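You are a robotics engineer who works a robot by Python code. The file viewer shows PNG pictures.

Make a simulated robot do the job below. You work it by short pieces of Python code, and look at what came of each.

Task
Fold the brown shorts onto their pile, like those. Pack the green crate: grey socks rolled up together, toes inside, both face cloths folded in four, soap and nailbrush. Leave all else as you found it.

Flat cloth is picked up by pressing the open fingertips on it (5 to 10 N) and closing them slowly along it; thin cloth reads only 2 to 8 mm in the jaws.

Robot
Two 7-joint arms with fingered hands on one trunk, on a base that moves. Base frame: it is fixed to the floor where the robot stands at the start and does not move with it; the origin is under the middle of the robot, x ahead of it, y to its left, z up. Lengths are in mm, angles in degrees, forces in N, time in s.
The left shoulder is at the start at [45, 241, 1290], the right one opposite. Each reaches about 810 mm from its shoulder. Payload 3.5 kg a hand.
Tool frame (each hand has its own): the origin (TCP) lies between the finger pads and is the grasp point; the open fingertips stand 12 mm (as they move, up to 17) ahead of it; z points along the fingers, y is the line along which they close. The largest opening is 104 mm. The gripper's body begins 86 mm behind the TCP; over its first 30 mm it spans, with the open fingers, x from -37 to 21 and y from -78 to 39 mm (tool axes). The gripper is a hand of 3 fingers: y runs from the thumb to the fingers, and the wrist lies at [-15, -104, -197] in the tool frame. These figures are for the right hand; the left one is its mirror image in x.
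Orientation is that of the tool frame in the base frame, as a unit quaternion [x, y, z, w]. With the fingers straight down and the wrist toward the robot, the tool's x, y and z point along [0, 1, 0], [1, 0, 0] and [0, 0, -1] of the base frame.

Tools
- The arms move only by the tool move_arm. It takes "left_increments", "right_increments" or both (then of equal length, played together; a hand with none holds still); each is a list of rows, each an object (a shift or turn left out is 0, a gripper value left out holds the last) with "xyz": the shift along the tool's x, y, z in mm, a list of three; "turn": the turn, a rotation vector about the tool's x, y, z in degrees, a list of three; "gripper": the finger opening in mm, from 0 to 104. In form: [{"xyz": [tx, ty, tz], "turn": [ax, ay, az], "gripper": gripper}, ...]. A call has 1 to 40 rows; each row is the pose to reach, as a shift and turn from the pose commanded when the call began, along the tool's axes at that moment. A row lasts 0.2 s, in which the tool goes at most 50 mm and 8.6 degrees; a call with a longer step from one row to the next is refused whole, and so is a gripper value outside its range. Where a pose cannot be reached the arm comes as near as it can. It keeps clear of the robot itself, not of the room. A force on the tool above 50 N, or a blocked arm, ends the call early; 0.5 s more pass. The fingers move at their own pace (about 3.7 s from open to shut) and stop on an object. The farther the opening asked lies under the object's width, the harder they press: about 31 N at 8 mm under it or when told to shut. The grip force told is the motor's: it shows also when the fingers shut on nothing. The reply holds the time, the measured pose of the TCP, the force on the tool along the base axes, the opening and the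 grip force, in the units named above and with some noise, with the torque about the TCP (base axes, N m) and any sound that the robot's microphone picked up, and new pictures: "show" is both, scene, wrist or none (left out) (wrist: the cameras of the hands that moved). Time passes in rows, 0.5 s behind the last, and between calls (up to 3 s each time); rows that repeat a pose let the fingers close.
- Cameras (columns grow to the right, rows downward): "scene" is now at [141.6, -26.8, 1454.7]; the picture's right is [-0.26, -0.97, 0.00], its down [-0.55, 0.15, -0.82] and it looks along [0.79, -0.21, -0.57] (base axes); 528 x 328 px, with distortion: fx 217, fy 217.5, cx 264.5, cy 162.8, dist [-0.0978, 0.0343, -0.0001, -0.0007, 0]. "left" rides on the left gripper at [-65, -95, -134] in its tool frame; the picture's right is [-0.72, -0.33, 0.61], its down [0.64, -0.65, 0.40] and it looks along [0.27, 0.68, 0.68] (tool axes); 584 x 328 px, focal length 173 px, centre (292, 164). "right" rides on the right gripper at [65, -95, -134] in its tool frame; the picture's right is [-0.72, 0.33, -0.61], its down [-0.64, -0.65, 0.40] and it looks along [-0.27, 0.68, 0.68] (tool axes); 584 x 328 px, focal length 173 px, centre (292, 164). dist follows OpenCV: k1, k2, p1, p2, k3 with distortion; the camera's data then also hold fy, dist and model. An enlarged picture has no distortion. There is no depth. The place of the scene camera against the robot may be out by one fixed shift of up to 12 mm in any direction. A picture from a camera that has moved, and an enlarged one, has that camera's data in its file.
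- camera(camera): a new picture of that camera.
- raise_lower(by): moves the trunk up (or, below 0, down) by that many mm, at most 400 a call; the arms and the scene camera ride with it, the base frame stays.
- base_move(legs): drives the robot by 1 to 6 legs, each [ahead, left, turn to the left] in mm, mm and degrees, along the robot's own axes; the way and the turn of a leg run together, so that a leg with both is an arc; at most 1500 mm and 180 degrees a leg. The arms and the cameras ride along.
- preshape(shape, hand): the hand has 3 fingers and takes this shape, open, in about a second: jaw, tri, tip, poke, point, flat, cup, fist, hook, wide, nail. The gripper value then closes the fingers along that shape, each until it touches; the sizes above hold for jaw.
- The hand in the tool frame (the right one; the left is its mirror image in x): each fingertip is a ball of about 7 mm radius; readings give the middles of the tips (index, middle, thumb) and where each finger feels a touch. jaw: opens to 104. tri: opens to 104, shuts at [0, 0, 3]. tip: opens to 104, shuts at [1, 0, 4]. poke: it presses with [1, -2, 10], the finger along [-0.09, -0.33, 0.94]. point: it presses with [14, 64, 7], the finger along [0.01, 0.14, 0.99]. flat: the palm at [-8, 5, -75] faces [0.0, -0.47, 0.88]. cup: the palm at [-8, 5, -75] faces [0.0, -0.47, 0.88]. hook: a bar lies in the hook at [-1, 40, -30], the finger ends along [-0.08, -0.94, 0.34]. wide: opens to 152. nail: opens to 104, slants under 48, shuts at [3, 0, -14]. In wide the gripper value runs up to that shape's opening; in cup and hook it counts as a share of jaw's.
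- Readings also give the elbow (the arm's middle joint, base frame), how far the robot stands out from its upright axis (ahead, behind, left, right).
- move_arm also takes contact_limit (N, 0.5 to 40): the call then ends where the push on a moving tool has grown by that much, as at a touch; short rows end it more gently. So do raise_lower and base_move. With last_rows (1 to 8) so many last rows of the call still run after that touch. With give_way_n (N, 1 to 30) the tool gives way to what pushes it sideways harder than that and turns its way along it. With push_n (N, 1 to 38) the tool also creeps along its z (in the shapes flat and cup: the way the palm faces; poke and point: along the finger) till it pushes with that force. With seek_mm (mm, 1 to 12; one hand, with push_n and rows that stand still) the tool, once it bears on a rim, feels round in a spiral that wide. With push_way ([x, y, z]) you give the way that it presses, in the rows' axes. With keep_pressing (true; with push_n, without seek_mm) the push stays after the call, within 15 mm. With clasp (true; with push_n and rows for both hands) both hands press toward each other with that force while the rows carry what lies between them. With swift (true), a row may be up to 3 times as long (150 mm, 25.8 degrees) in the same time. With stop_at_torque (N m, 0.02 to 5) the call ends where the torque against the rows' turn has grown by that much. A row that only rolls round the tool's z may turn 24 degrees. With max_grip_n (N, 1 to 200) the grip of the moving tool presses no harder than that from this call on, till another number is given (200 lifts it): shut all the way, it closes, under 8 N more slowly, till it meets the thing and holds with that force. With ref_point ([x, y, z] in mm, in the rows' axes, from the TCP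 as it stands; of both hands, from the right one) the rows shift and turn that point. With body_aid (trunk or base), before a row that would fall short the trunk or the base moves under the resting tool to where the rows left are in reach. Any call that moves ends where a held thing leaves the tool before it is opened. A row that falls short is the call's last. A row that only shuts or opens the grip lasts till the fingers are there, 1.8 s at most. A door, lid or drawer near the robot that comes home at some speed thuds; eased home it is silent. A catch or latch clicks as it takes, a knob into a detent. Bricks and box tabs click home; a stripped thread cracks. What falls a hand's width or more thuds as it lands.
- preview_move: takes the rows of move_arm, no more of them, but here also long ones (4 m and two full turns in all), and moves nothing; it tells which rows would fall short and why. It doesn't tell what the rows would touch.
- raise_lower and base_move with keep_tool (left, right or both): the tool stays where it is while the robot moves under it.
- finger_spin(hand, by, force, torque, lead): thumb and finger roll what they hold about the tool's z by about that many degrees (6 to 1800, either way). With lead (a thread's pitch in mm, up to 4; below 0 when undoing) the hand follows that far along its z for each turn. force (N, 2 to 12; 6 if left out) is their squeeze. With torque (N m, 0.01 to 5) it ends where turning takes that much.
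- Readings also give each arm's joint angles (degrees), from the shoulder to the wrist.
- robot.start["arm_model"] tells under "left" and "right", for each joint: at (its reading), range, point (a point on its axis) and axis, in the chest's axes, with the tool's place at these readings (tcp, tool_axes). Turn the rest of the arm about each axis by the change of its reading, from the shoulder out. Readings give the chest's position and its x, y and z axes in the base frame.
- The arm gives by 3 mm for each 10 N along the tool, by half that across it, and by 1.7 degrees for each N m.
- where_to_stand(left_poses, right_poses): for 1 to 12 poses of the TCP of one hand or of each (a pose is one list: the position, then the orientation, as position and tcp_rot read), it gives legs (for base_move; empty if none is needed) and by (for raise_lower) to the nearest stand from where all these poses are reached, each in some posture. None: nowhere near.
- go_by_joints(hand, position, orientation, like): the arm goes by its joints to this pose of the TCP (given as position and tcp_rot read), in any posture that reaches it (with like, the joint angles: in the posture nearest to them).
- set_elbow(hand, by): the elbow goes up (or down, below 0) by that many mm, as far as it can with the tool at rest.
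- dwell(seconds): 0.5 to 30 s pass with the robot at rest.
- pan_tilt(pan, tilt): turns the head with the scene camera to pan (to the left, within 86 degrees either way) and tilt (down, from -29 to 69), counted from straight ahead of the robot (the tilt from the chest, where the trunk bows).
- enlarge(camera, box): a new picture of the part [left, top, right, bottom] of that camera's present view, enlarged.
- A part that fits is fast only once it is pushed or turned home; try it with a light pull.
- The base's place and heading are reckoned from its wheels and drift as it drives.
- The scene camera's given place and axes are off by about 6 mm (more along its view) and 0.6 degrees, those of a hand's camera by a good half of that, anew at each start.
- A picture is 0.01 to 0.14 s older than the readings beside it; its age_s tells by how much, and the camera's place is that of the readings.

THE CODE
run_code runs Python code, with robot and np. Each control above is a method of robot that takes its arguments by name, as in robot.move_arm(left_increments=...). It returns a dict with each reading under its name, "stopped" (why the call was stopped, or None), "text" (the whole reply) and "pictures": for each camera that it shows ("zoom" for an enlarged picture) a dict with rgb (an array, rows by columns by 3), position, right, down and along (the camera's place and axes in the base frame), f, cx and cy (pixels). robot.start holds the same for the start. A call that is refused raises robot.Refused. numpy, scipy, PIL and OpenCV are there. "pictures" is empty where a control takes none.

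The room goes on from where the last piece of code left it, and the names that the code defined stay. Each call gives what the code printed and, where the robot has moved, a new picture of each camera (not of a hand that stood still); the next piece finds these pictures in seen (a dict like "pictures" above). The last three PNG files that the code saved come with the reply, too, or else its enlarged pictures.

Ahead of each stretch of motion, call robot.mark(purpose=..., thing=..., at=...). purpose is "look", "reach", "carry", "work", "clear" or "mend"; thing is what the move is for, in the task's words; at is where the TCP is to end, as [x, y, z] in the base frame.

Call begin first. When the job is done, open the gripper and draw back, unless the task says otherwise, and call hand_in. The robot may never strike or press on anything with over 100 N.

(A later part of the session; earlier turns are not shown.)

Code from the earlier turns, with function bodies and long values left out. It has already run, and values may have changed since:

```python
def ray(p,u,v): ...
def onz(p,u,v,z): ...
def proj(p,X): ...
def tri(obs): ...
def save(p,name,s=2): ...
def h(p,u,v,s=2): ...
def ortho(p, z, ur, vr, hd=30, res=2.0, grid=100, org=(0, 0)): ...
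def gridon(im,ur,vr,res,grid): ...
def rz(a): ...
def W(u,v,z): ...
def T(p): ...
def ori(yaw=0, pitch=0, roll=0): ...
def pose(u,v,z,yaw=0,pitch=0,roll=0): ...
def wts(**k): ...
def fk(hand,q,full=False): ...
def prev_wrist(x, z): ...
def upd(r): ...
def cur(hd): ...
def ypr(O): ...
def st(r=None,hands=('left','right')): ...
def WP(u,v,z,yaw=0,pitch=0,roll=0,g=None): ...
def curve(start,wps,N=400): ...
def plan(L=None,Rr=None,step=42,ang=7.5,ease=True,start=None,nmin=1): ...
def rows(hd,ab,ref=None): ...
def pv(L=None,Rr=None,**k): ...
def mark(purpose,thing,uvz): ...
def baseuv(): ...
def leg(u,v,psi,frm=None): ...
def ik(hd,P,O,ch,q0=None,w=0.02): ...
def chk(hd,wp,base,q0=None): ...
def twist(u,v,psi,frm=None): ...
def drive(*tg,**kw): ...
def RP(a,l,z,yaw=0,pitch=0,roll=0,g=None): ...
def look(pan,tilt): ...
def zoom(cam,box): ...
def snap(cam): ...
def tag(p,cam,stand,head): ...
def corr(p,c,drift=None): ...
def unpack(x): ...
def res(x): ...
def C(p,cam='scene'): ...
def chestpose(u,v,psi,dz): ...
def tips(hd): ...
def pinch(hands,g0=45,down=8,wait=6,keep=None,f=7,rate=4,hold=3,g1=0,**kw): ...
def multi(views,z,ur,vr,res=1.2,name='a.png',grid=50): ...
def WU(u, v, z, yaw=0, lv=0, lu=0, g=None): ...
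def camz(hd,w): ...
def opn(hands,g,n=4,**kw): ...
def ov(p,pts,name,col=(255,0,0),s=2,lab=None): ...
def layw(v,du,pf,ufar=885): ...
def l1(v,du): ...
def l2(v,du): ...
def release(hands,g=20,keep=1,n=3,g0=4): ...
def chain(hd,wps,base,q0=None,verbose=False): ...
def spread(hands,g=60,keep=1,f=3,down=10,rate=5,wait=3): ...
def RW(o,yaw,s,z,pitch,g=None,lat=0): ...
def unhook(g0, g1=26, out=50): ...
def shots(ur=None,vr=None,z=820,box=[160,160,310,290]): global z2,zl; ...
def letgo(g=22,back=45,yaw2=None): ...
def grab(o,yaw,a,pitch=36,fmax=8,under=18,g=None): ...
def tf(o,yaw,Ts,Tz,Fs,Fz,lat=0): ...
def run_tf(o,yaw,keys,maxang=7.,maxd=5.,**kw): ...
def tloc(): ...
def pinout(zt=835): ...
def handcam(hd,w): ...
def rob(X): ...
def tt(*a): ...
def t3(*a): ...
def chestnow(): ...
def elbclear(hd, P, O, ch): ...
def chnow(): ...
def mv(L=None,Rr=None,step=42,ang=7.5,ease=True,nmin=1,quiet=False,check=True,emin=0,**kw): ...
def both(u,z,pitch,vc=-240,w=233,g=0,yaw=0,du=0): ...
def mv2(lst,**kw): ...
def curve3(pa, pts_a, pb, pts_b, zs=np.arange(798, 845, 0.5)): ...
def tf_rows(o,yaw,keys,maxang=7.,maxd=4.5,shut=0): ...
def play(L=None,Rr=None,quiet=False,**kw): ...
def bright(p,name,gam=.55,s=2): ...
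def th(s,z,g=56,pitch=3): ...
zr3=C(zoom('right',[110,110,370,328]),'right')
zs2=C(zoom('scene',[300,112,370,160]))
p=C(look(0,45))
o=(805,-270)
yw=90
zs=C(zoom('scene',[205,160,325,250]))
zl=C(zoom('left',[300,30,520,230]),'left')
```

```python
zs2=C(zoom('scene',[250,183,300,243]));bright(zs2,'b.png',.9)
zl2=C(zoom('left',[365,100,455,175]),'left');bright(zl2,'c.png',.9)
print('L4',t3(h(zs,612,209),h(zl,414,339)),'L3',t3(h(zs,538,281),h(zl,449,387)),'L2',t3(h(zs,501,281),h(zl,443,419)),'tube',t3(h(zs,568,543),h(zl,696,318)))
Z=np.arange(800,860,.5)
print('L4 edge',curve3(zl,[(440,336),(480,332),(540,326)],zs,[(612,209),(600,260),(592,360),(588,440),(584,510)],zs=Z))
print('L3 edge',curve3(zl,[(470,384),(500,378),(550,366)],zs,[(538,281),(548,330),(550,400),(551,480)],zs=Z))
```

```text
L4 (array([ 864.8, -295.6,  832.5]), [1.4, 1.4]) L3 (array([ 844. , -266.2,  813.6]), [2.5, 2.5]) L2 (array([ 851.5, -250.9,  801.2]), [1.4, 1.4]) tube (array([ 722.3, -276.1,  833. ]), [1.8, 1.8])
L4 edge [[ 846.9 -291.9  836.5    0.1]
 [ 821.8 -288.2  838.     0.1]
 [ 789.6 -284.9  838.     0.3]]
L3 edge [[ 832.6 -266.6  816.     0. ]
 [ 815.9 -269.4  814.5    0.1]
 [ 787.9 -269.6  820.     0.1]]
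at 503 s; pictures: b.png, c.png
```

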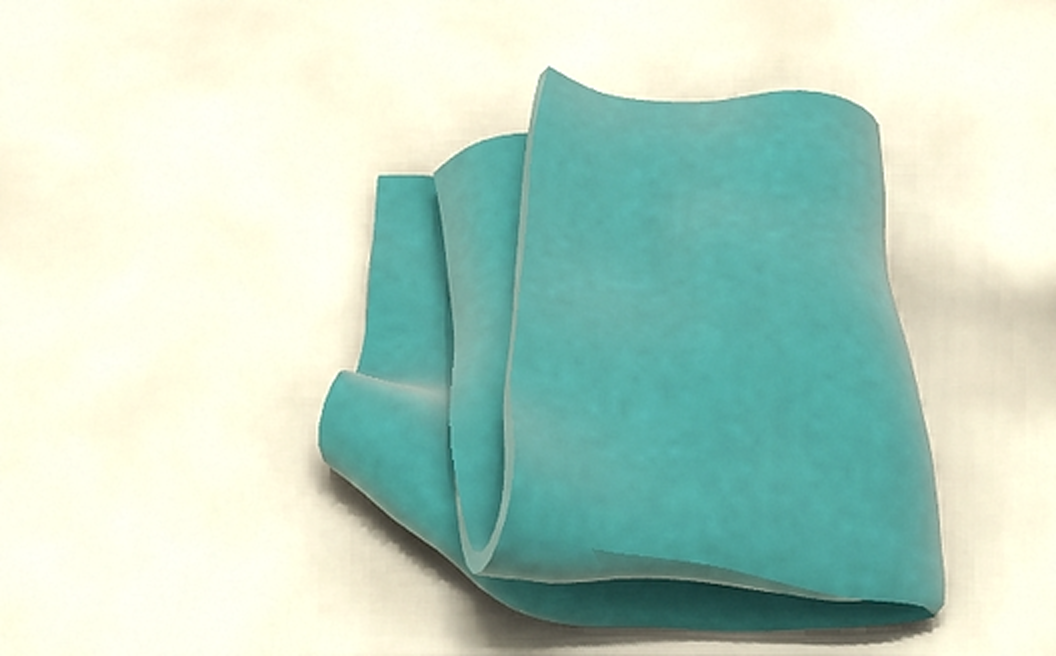

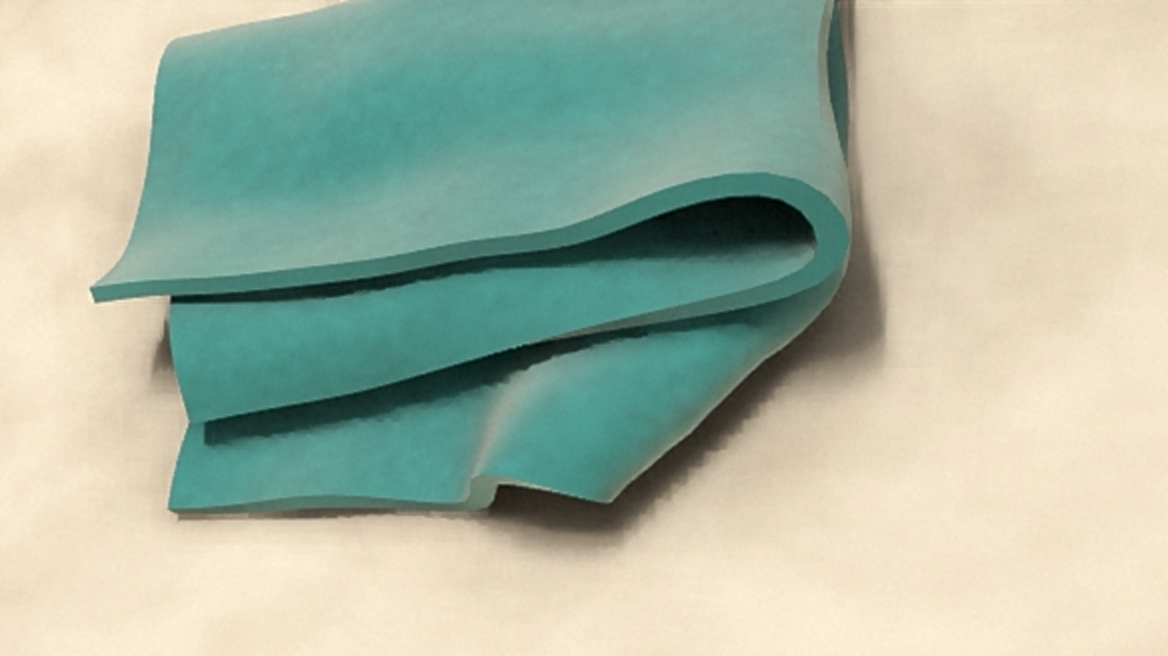

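```python
mark('mend','teal face cloth',(851,-316,835))
o=(851,-293);yw=92
k0=[-35,831,12,831]
mv(Rr=[WP(835,-370,895,92,3,0,33),tf(o,yw,-35,858,12,858),tf(o,yw,*k0)],L=[WP(825,-100,975,-60,6,0,34),WP(826,-105,945,-75,8,0,34),WP(828,-110,925,-85,10,0,34)],step=32,quiet=True)
print(tips('right'))
ab=tf_rows(o,yw,[k0,[-33,831,-4,831.5],[-31,831.5,-16,832.5]],shut=3)
play(Rr=ab,max_grip_n=14);print(tips('right'))
zs2=C(zoom('scene',[240,170,320,245]));bright(zs2,'b.png',.9)
zl2=C(zoom('left',[290,90,430,215]),'left');bright(zl2,'c.png',.9)
```

```text
[[ 843.7 -281.3  829.7]
 [ 861.1 -278.8  828.9]
 [ 851.4 -329.   830.3]]
R uvz [ 851.5 -317.   835.9] ypr [92.  4. -0.] F [-0.1  0.2  0.6] gap 7.5 grip 14.0 q [63, 21, -56, 71, 86, -71, -58] elb [ 638. -590. 1021.]
base uv [ 314.  -261.2] psi 0.3 chest [ 370.5 -267.3 1181.3] t 508.3
  > right joints allow a turn about the tool's z of: [150.0, -50.0]
[[ 844.2 -307.2  833.6]
 [ 861.8 -308.2  834.2]
 [ 849.4 -323.9  834.2]]
at 508 s; pictures: scene, right, left, b.png, c.png
```

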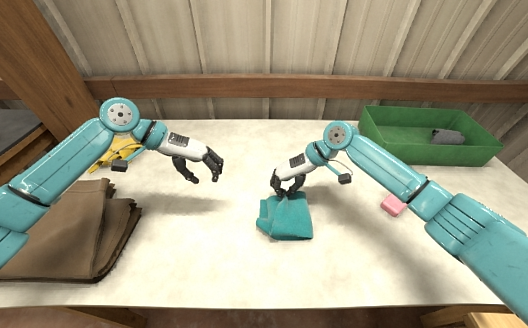

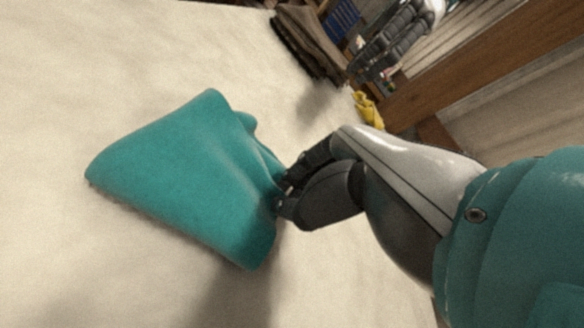

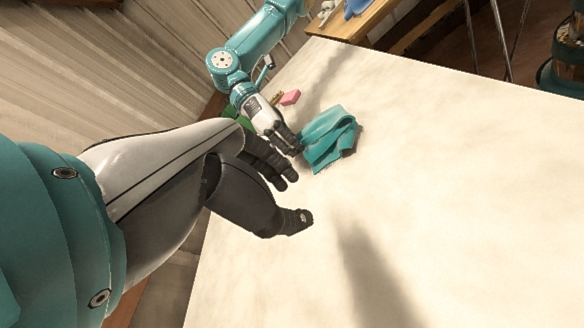

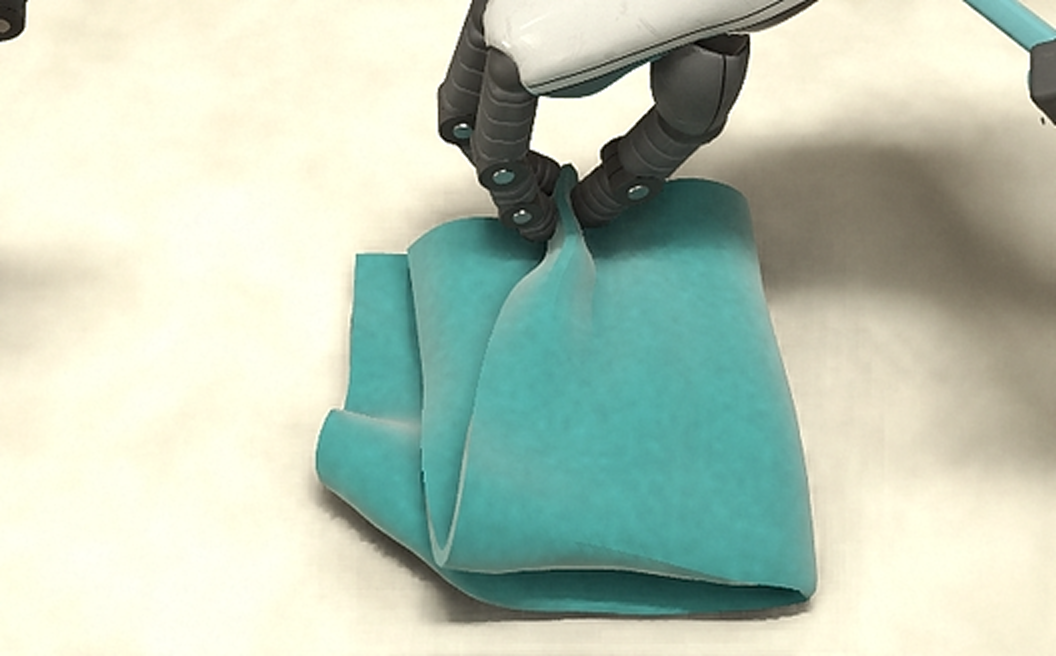

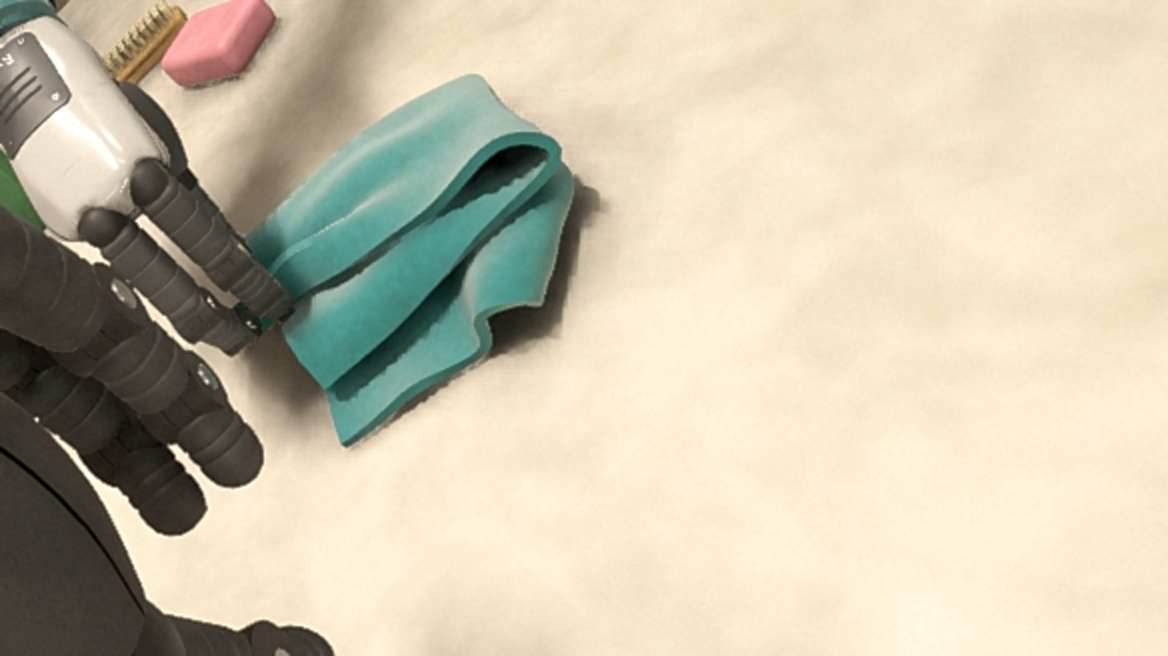

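```python
mark('mend','teal face cloth',(833,-287,822))
o=(833,-266);yw=-91
k0=[-13,814,32,828]
mv(Rr=[WP(825,-340,875,92,10,0,0),WP(785,-368,885,92,16,0,0)],L=[WP(830,-160,900,-88,14,0,33),tf(o,yw,-28,838,17,852)],step=30,quiet=True)
zs2=C(zoom('scene',[230,165,330,245]));bright(zs2,'b.png',.9)
zl2=C(zoom('left',[240,110,400,260]),'left');bright(zl2,'c.png',.9)
st()
```

```text
L uvz [ 833.  -259.8  847.8] ypr [-91.  17.   0.] F [-0.5 -0.1  1. ] gap 32.0 grip 0.1 q [57, 20, -52, 73, 93, -64, -62] elb [619.  54. 999.]
R uvz [ 785.4 -368.3  885. ] ypr [92. 16. -0.] F [ 0.1 -2.2  0.6] gap 6.8 grip 14.3 q [51, 38, -46, 95, 98, -70, -57] elb [ 576. -677. 1008.]
base uv [ 314.  -261.2] psi 0.3 chest [ 370.4 -267.3 1181.7] t 510.1
at 510 s; pictures: scene, right, left, b.png, c.png
```

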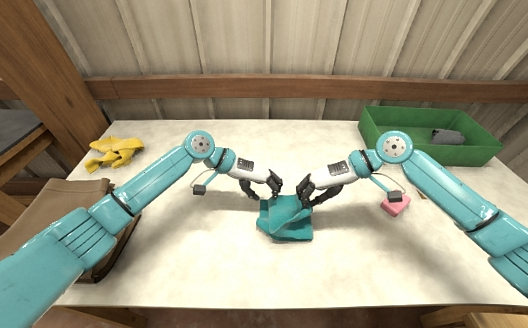

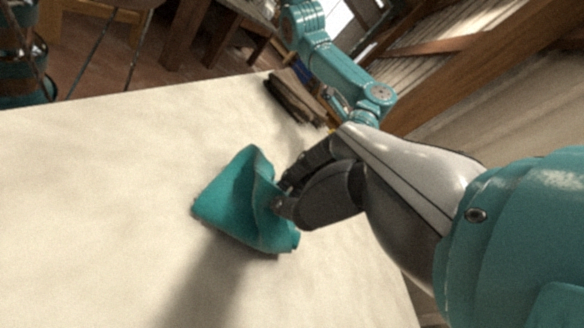

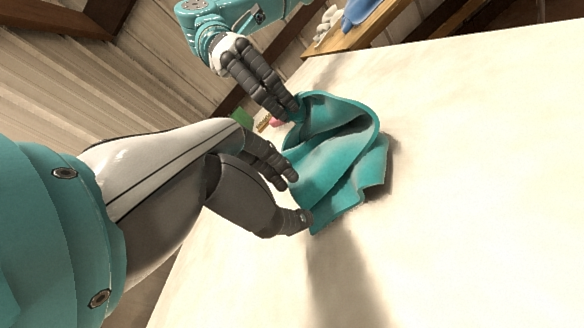

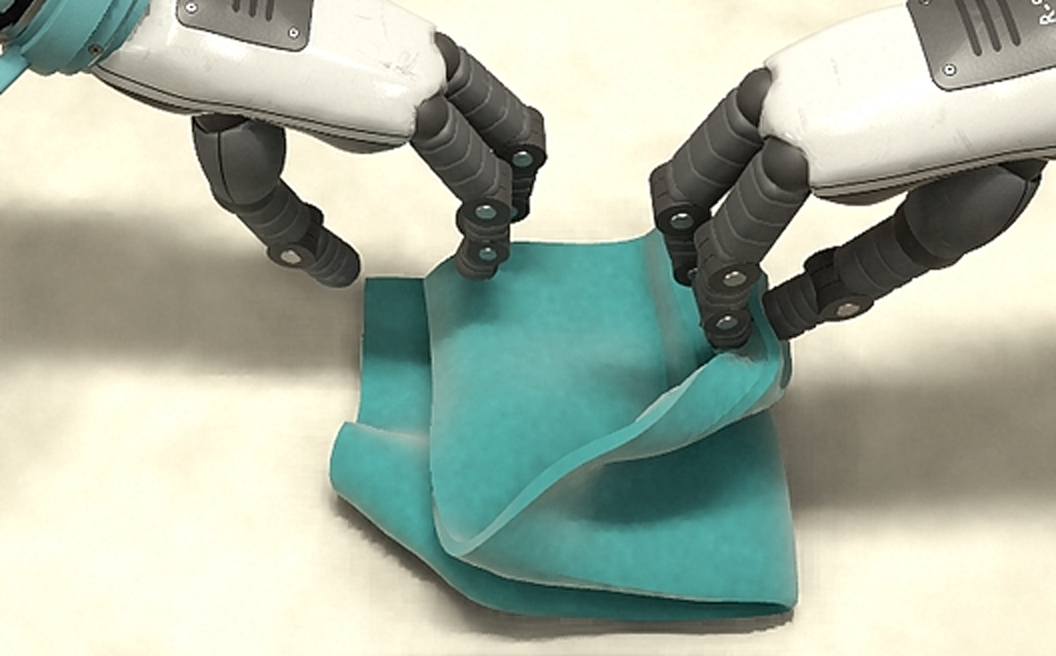

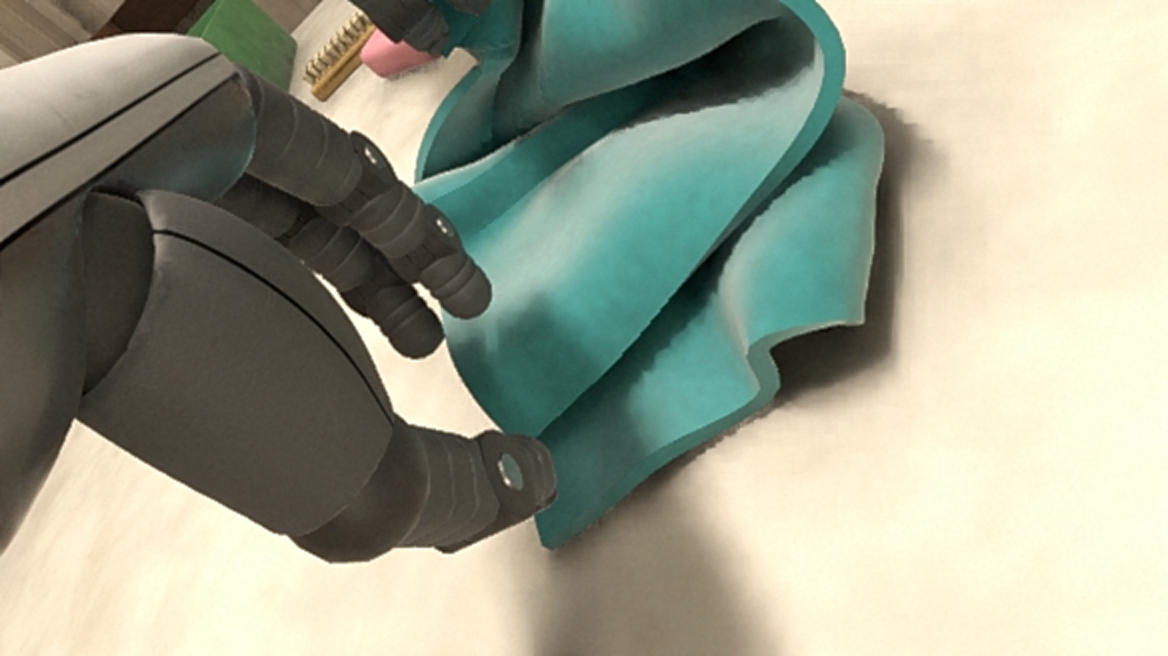

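```python
k0=[-12,816.5,42,829]
ab=[tf(o,yw,-18,828,32,842),tf(o,yw,-14,820,39,833),tf(o,yw,*k0)]+tf_rows(o,yw,[k0,[2,817,40,827],[17,820,35,826]],shut=3)
play(L=ab,max_grip_n=14);print(tips('left'))
zs2=C(zoom('scene',[230,165,330,245]));bright(zs2,'b.png',.9)
zl2=C(zoom('left',[240,110,400,260]),'left');bright(zl2,'c.png',.9)
```

```text
L uvz [ 832.8 -289.5  826.7] ypr [-91.  19.  -0.] F [-0.1 -0.3  2. ] gap 9.9 grip 13.5 q [56, 15, -53, 68, 92, -62, -65] elb [619.  28. 990.]
base uv [ 314.  -261.2] psi 0.3 chest [ 370.2 -267.3 1181.7] t 513.6
  > left joints allow a turn about the tool's z of: [40.0, -160.0]
[[ 826.5 -299.2  827.1]
 [ 843.8 -297.4  827.7]
 [ 832.1 -282.3  823.2]]
at 514 s; pictures: scene, left, b.png, c.png
```

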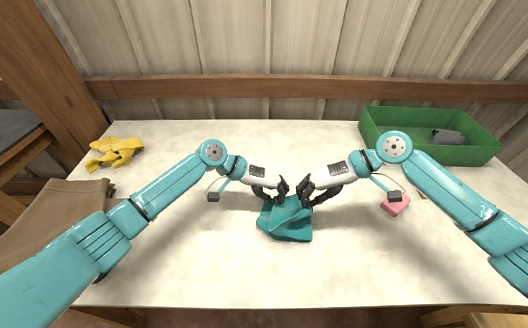

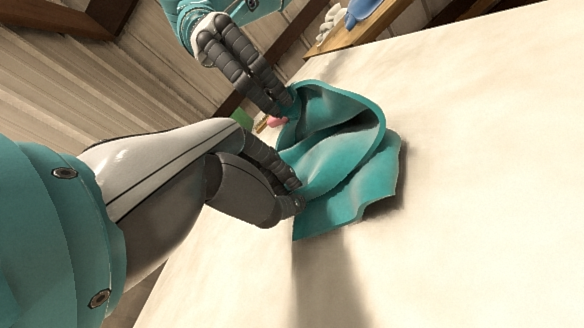

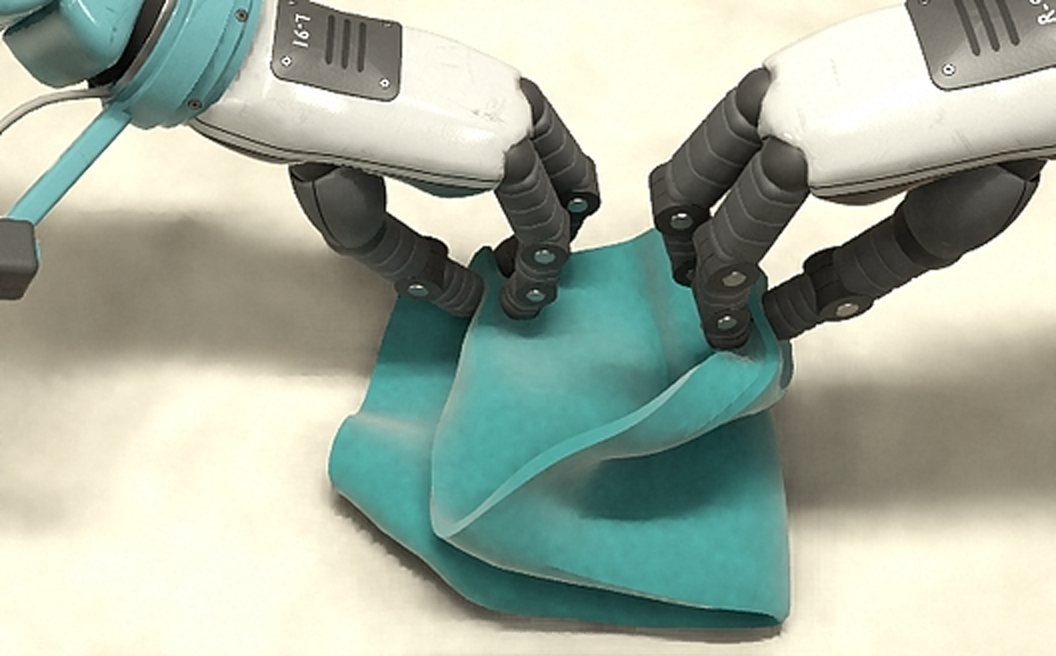

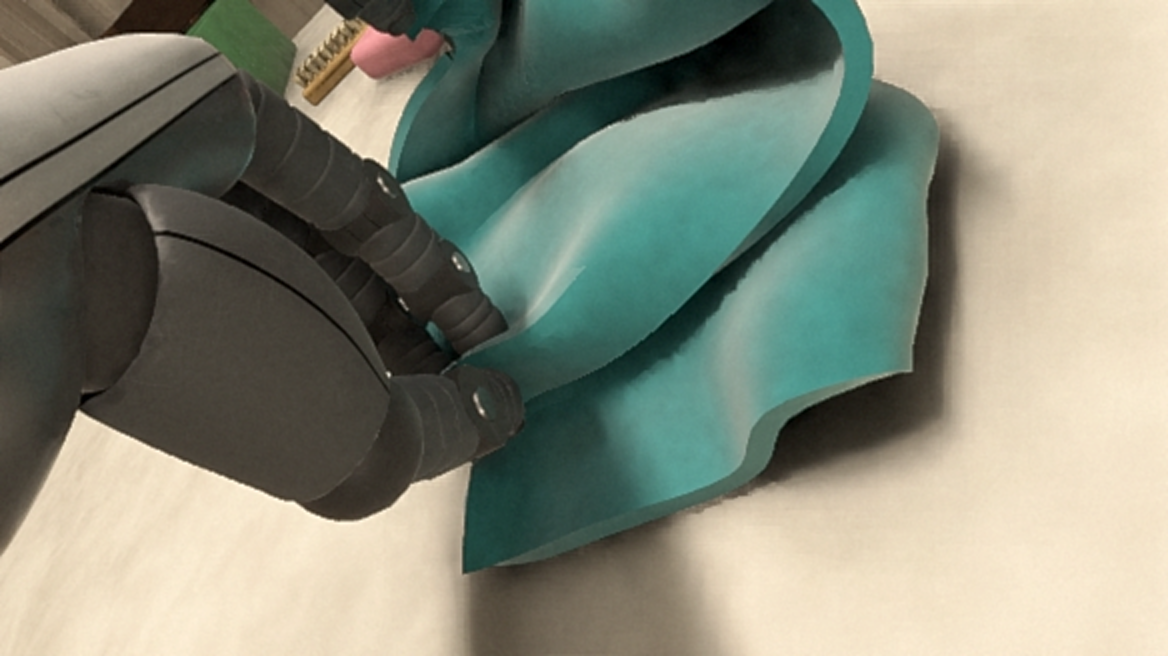

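```python
mark('mend','teal face cloth',(810,-390,1090))
mv(L=[WP(828,-250,890,-80,15,0,0),WP(815,-185,990,-40,15,0,0),WP(810,-149,1090,-2,18,0,0)],
   Rr=[WP(795,-385,915,80,15,0,0),WP(808,-390,995,40,15,0,0),WP(810,-391,1090,2,18,0,0)],step=34,ang=8)
za3=C(zoom('scene',[180,70,360,250]));save(za3,'b.png')
```

```text
L uvz [ 810.4 -150.5 1090.4] ypr [-2. 18.  0.] F [ 0.2  0.3 -1.1] gap 8.6 grip 14.7 q [75, 29, -50, 132, 31, -112, 62] elb [ 648.  100. 1087.]
R uvz [ 809.8 -392.  1090.1] ypr [ 2. 18.  0.] F [-1.5  1.7  0.2] gap 5.7 grip 13.9 q [75, 32, -49, 133, 33, -111, 63] elb [ 647. -646. 1089.]
base uv [ 314.  -261.2] psi 0.3 chest [ 370.5 -267.3 1181.3] t 516.9
  > left joints allow a turn about the tool's z of: [240.0, -90.0]
  > right joints allow a turn about the tool's z of: [90.0, -240.0]
at 517 s; pictures: scene, right, left, b.png
```

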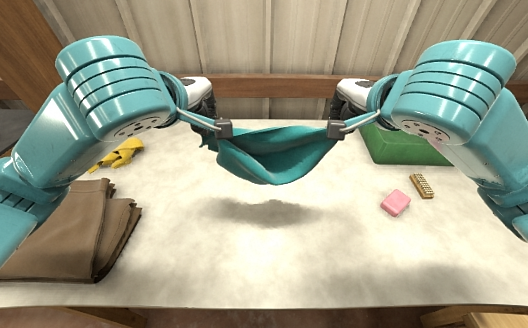

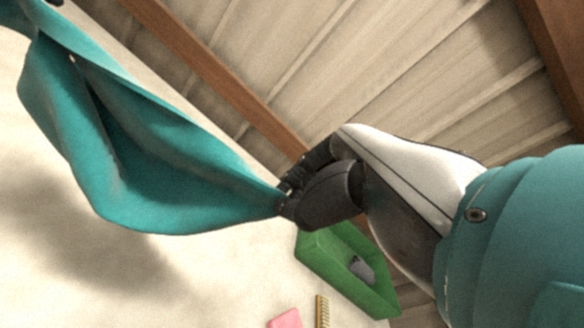

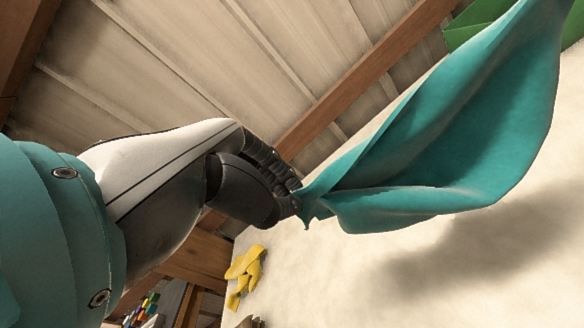

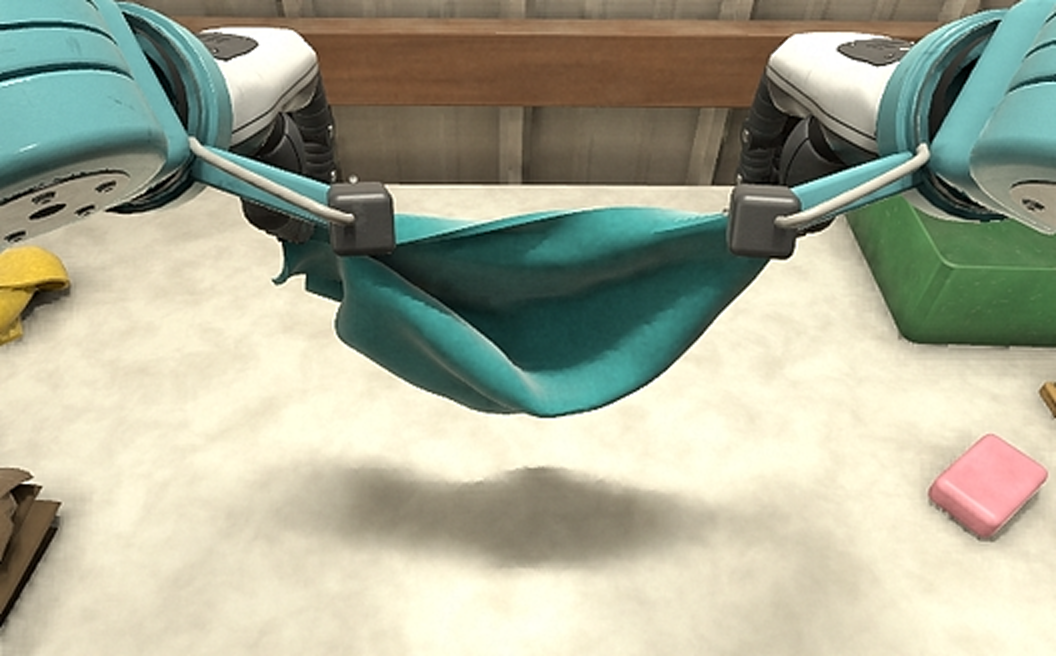

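```python
zl2=C(zoom('left',[270,160,380,250]),'left');bright(zl2,'c.png',.6)
zs2=C(zoom('scene',[180,115,250,170]));bright(zs2,'b.png',.6)
zr2=C(zoom('right',[0,0,150,130]),'right');bright(zr2,'a.png',.6)
```

```text
at 518 s; pictures: c.png, b.png, a.png
```

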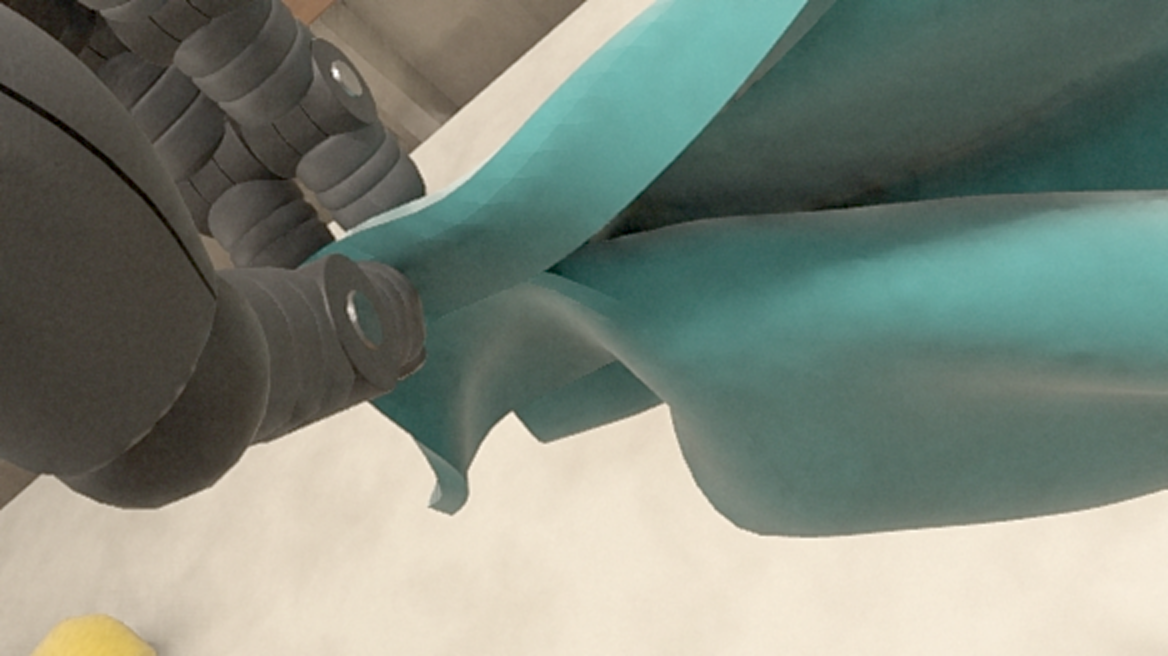

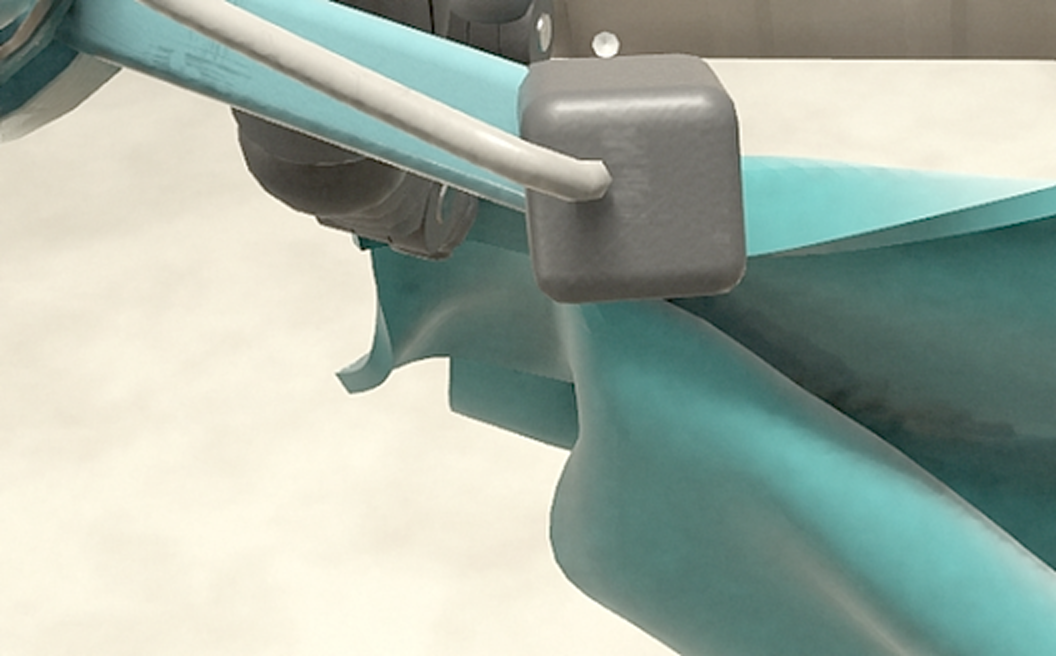

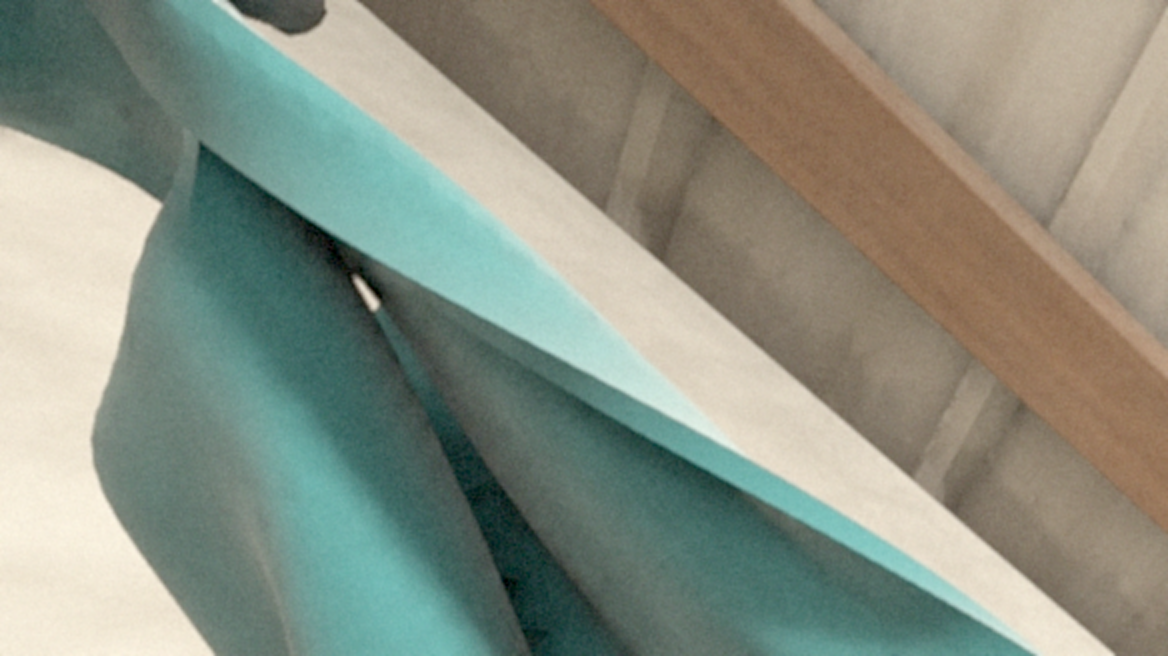

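```python
mark('mend','teal face cloth',(810,-390,1090))
def pair(u,z,pitch,vl=-150,vr=-391): return WP(u,vl,z,-2,pitch,0,0),WP(u,vr,z,2,pitch,0,0)
ab=[pair(810,1090,18)]*2+[pair(810,1150,18),pair(810,1150,18),pair(810,1060,18),pair(810,1130,18),pair(810,1090,18),pair(810,1090,18)]
play(L=[a for a,b in ab],Rr=[b for a,b in ab],swift=True,max_grip_n=26)
za3=C(zoom('scene',[180,70,360,250]));save(za3,'b.png')
```

```text
L uvz [ 810.  -150.2 1089.7] ypr [-2. 18. -0.] F [-0.2 -0.9 -0.2] gap 3.1 grip 26.5 q [92, 37, -68, 132, 42, -102, 78] elb [ 643.  137. 1161.]
R uvz [ 810.4 -390.7 1089.5] ypr [ 2. 18.  0.] F [-1.4  2.4 -0.2] gap 2.1 grip 26.1 q [93, 40, -68, 133, 43, -101, 78] elb [ 641. -680. 1164.]
base uv [ 313.9 -261.3] psi 0.3 chest [ 370.5 -267.4 1181.6] t 519.8
  > left joints allow a turn about the tool's z of: [240.0, -90.0]
  > right joints allow a turn about the tool's z of: [90.0, -240.0]
at 520 s; pictures: scene, right, left, b.png
```

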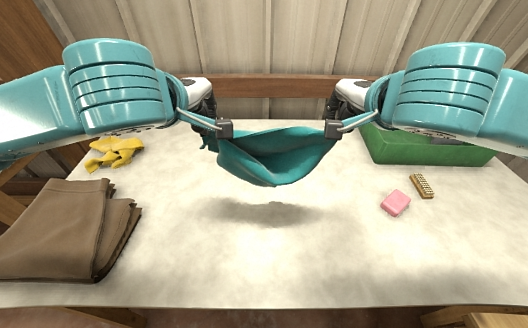

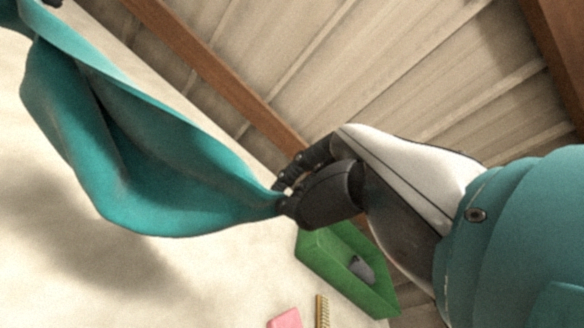

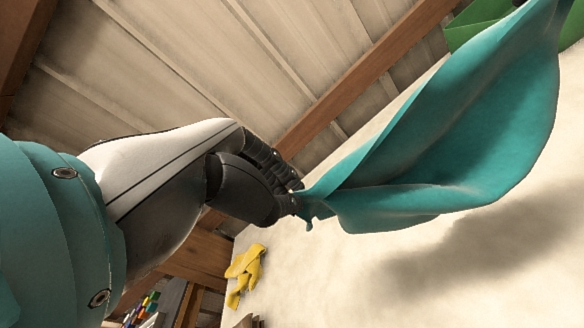

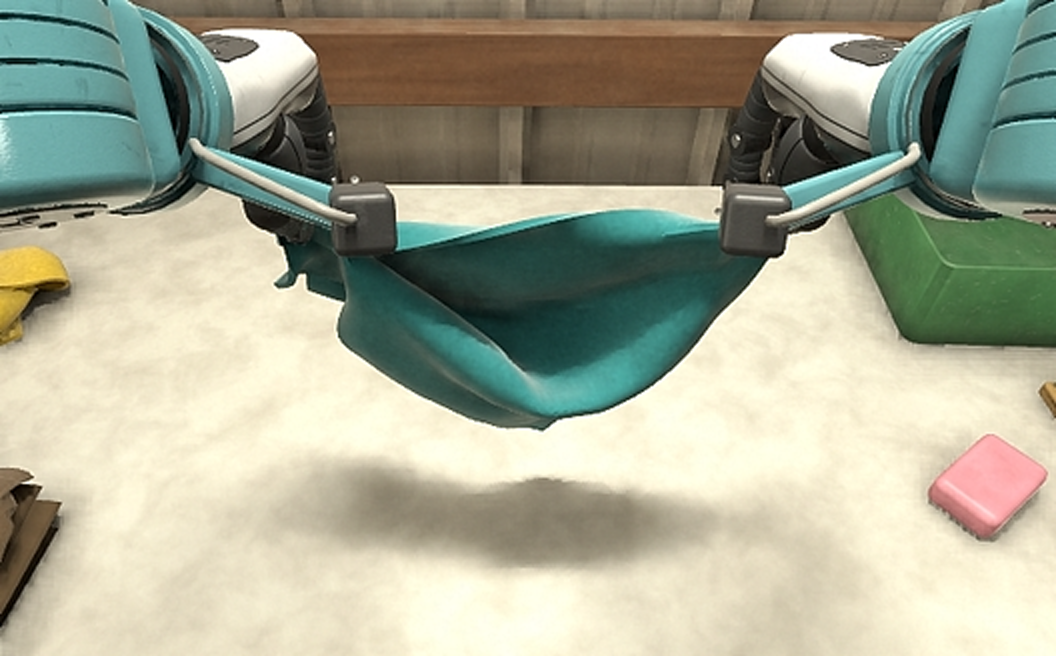

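```python
st()
ps=snap('scene');pl_=snap('left');pr_=snap('right')
z=zoom('scene',[150,60,380,260])
save(z['rgb'],'z.png',1)
bright(pl_,'l.png');bright(pr_,'r.png')
```

```text
L uvz [ 810.  -150.2 1089.7] ypr [-2. 18. -0.] F [-0.2 -0.9 -0.2] gap 3.1 grip 26.5 q [92, 37, -68, 132, 42, -102, 78] elb [ 643.  137. 1161.]
R uvz [ 810.4 -390.7 1089.5] ypr [ 2. 18.  0.] F [-1.4  2.4 -0.2] gap 2.1 grip 26.1 q [93, 40, -68, 133, 43, -101, 78] elb [ 641. -680. 1164.]
base uv [ 313.9 -261.3] psi 0.3 chest [ 370.5 -267.4 1181.6] t 519.8
at 521 s; pictures: z.png, l.png, r.png
```

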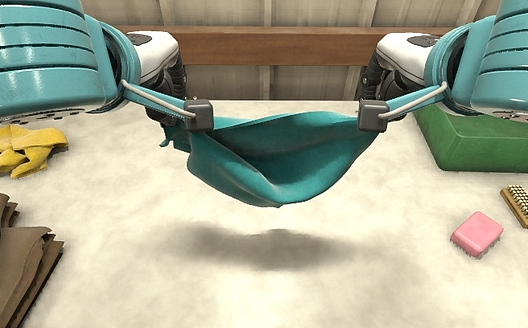

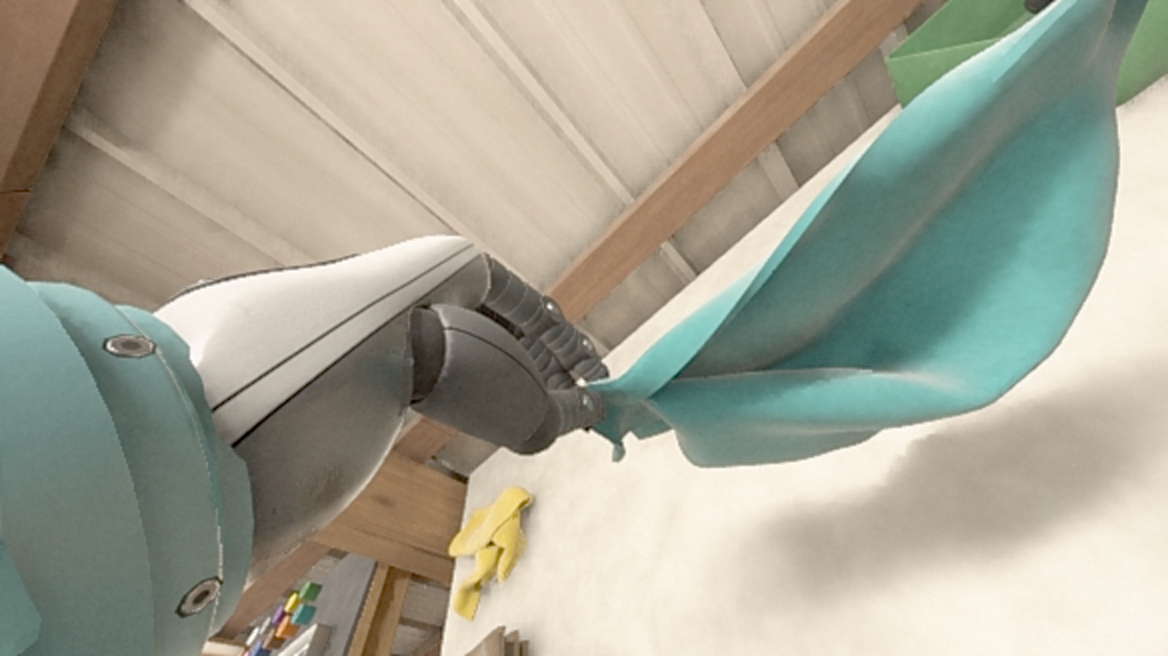

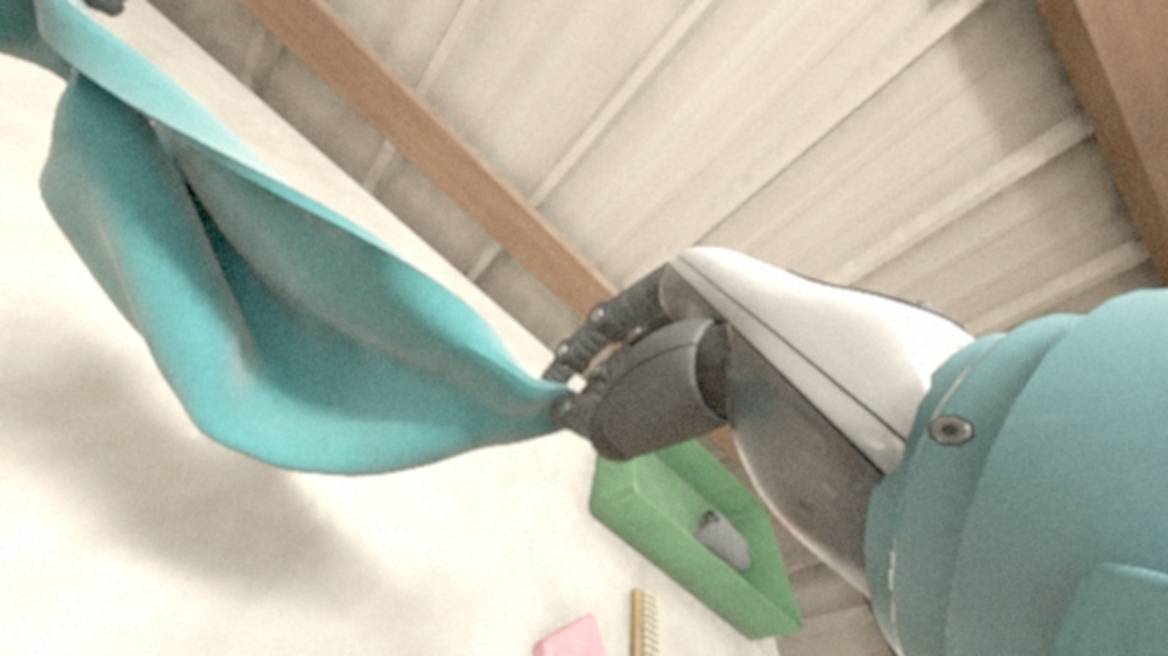

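```python
z=zoom('left',[260,150,400,250]);bright(z,'zl.png',.6,2)
z=zoom('scene',[205,100,325,200]);bright(z,'zs.png',.6,2)
z=zoom('right',[0,0,140,100]);bright(z,'zr.png',.6,2)
```

```text
at 521 s; pictures: zl.png, zs.png, zr.png
```

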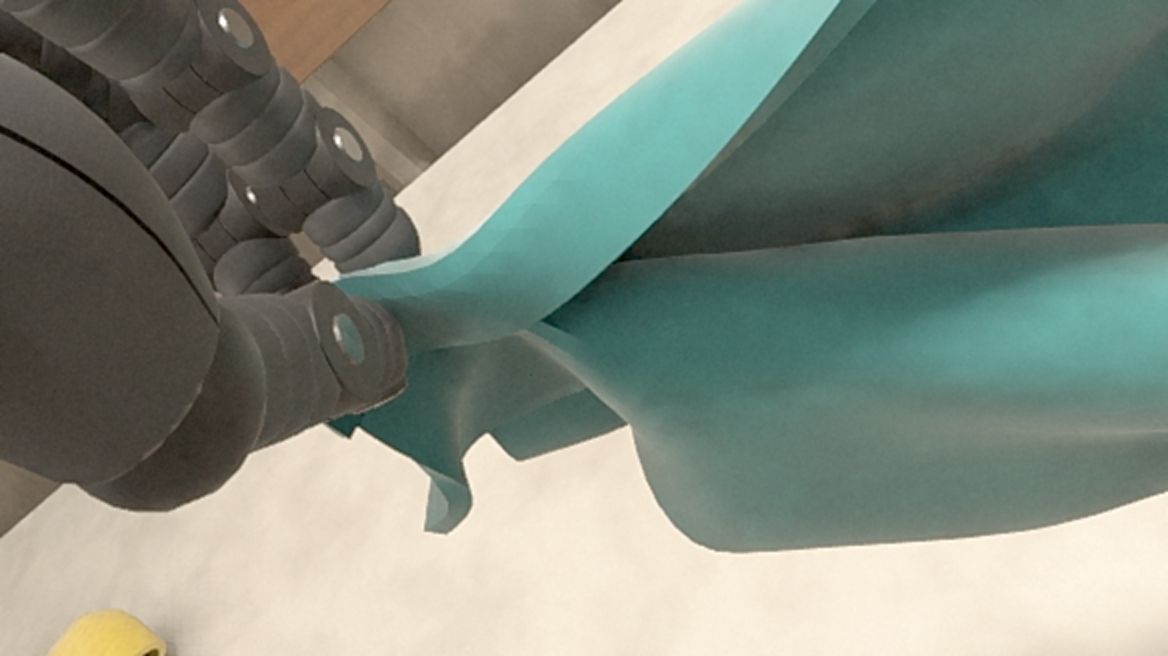

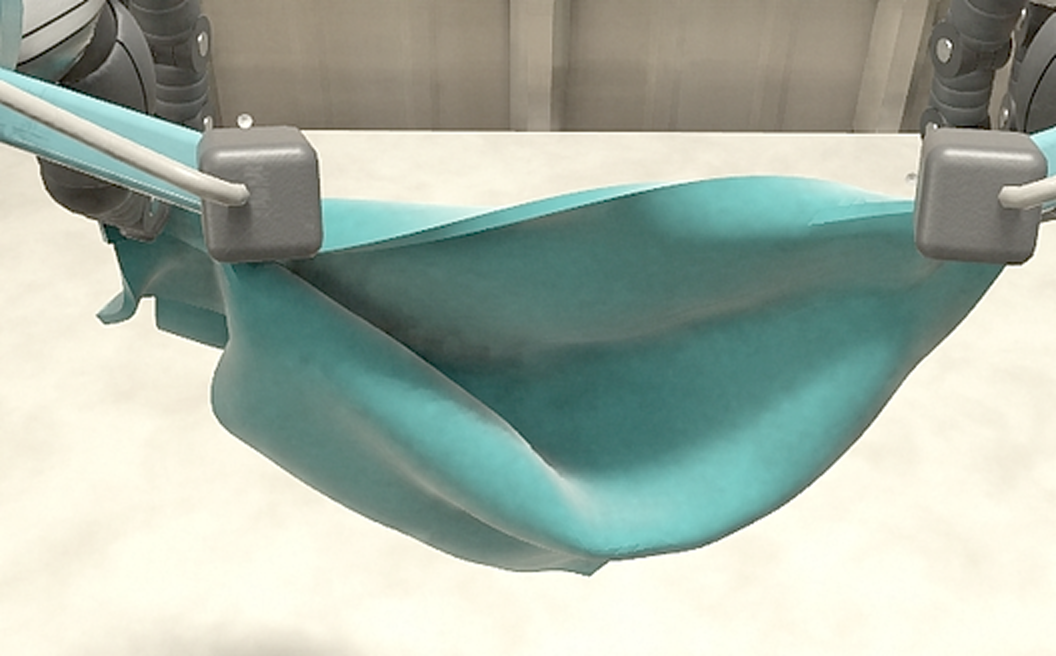

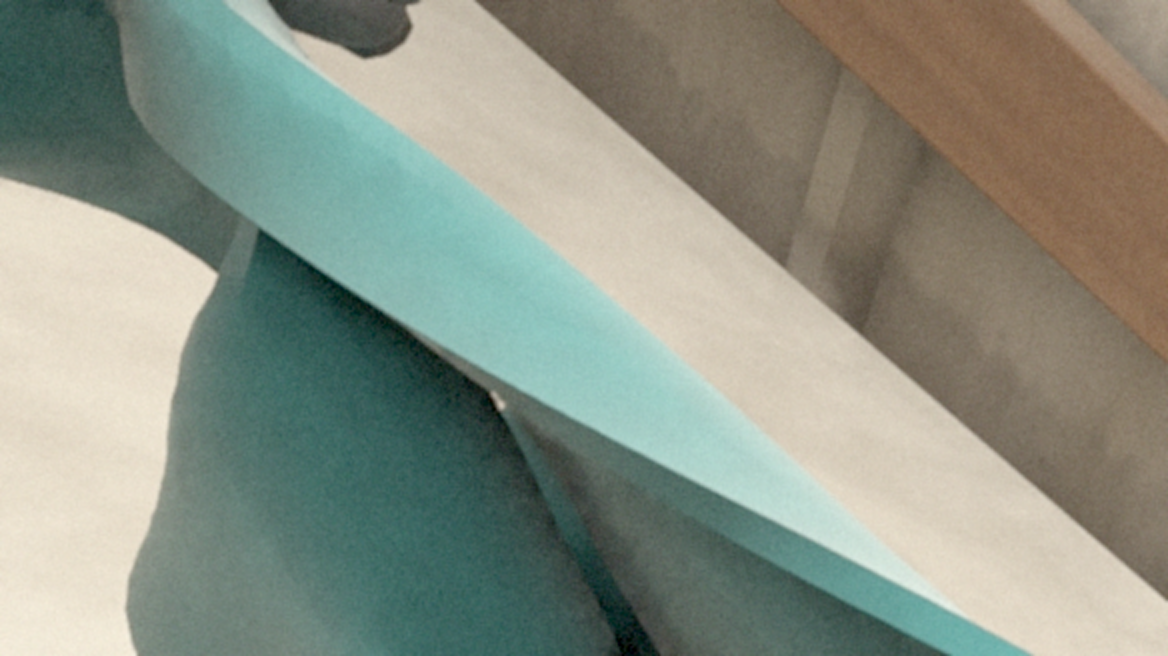

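```python
mark('mend','teal face cloth',(930,-300,1160))
Lp=[WP(870,-105,1120,-2,24,0,36),WP(890,-70,1135,-2,27,0,36),WP(860,10,1100,-2,20,0,36)]
Rp=[WP(870,-340,1120,2,24,0,0),WP(895,-305,1135,2,27,0,0),WP(930,-300,1160,2,32,0,0)]
r=mv(L=Lp,Rr=Rp,step=16)
ps=snap('scene');z=zoom('scene',[150,60,380,260]);save(z['rgb'],'z.png',2)
```

```text
L uvz [ 859.6   10.1 1100.3] ypr [-2. 20.  0.] F [-0.3 -0.2 -0.5] gap 36.4 grip 0.1 q [86, 66, -61, 125, 50, -74, 55] elb [ 531.  240. 1162.]
R uvz [ 930.1 -301.  1160.7] ypr [ 2. 32.  0.] F [-3.   1.8 -1.1] gap 1.8 grip 25.8 q [99, 20, -73, 104, 27, -89, 72] elb [ 684. -585. 1192.]
base uv [ 314.  -261.2] psi 0.3 chest [ 370.3 -267.4 1181.8] t 524.7
  > left joints allow a turn about the tool's z of: [210.0, -120.0]
  > right joints allow a turn about the tool's z of: [120.0, -150.0]
at 525 s; pictures: scene, right, left, z.png
```

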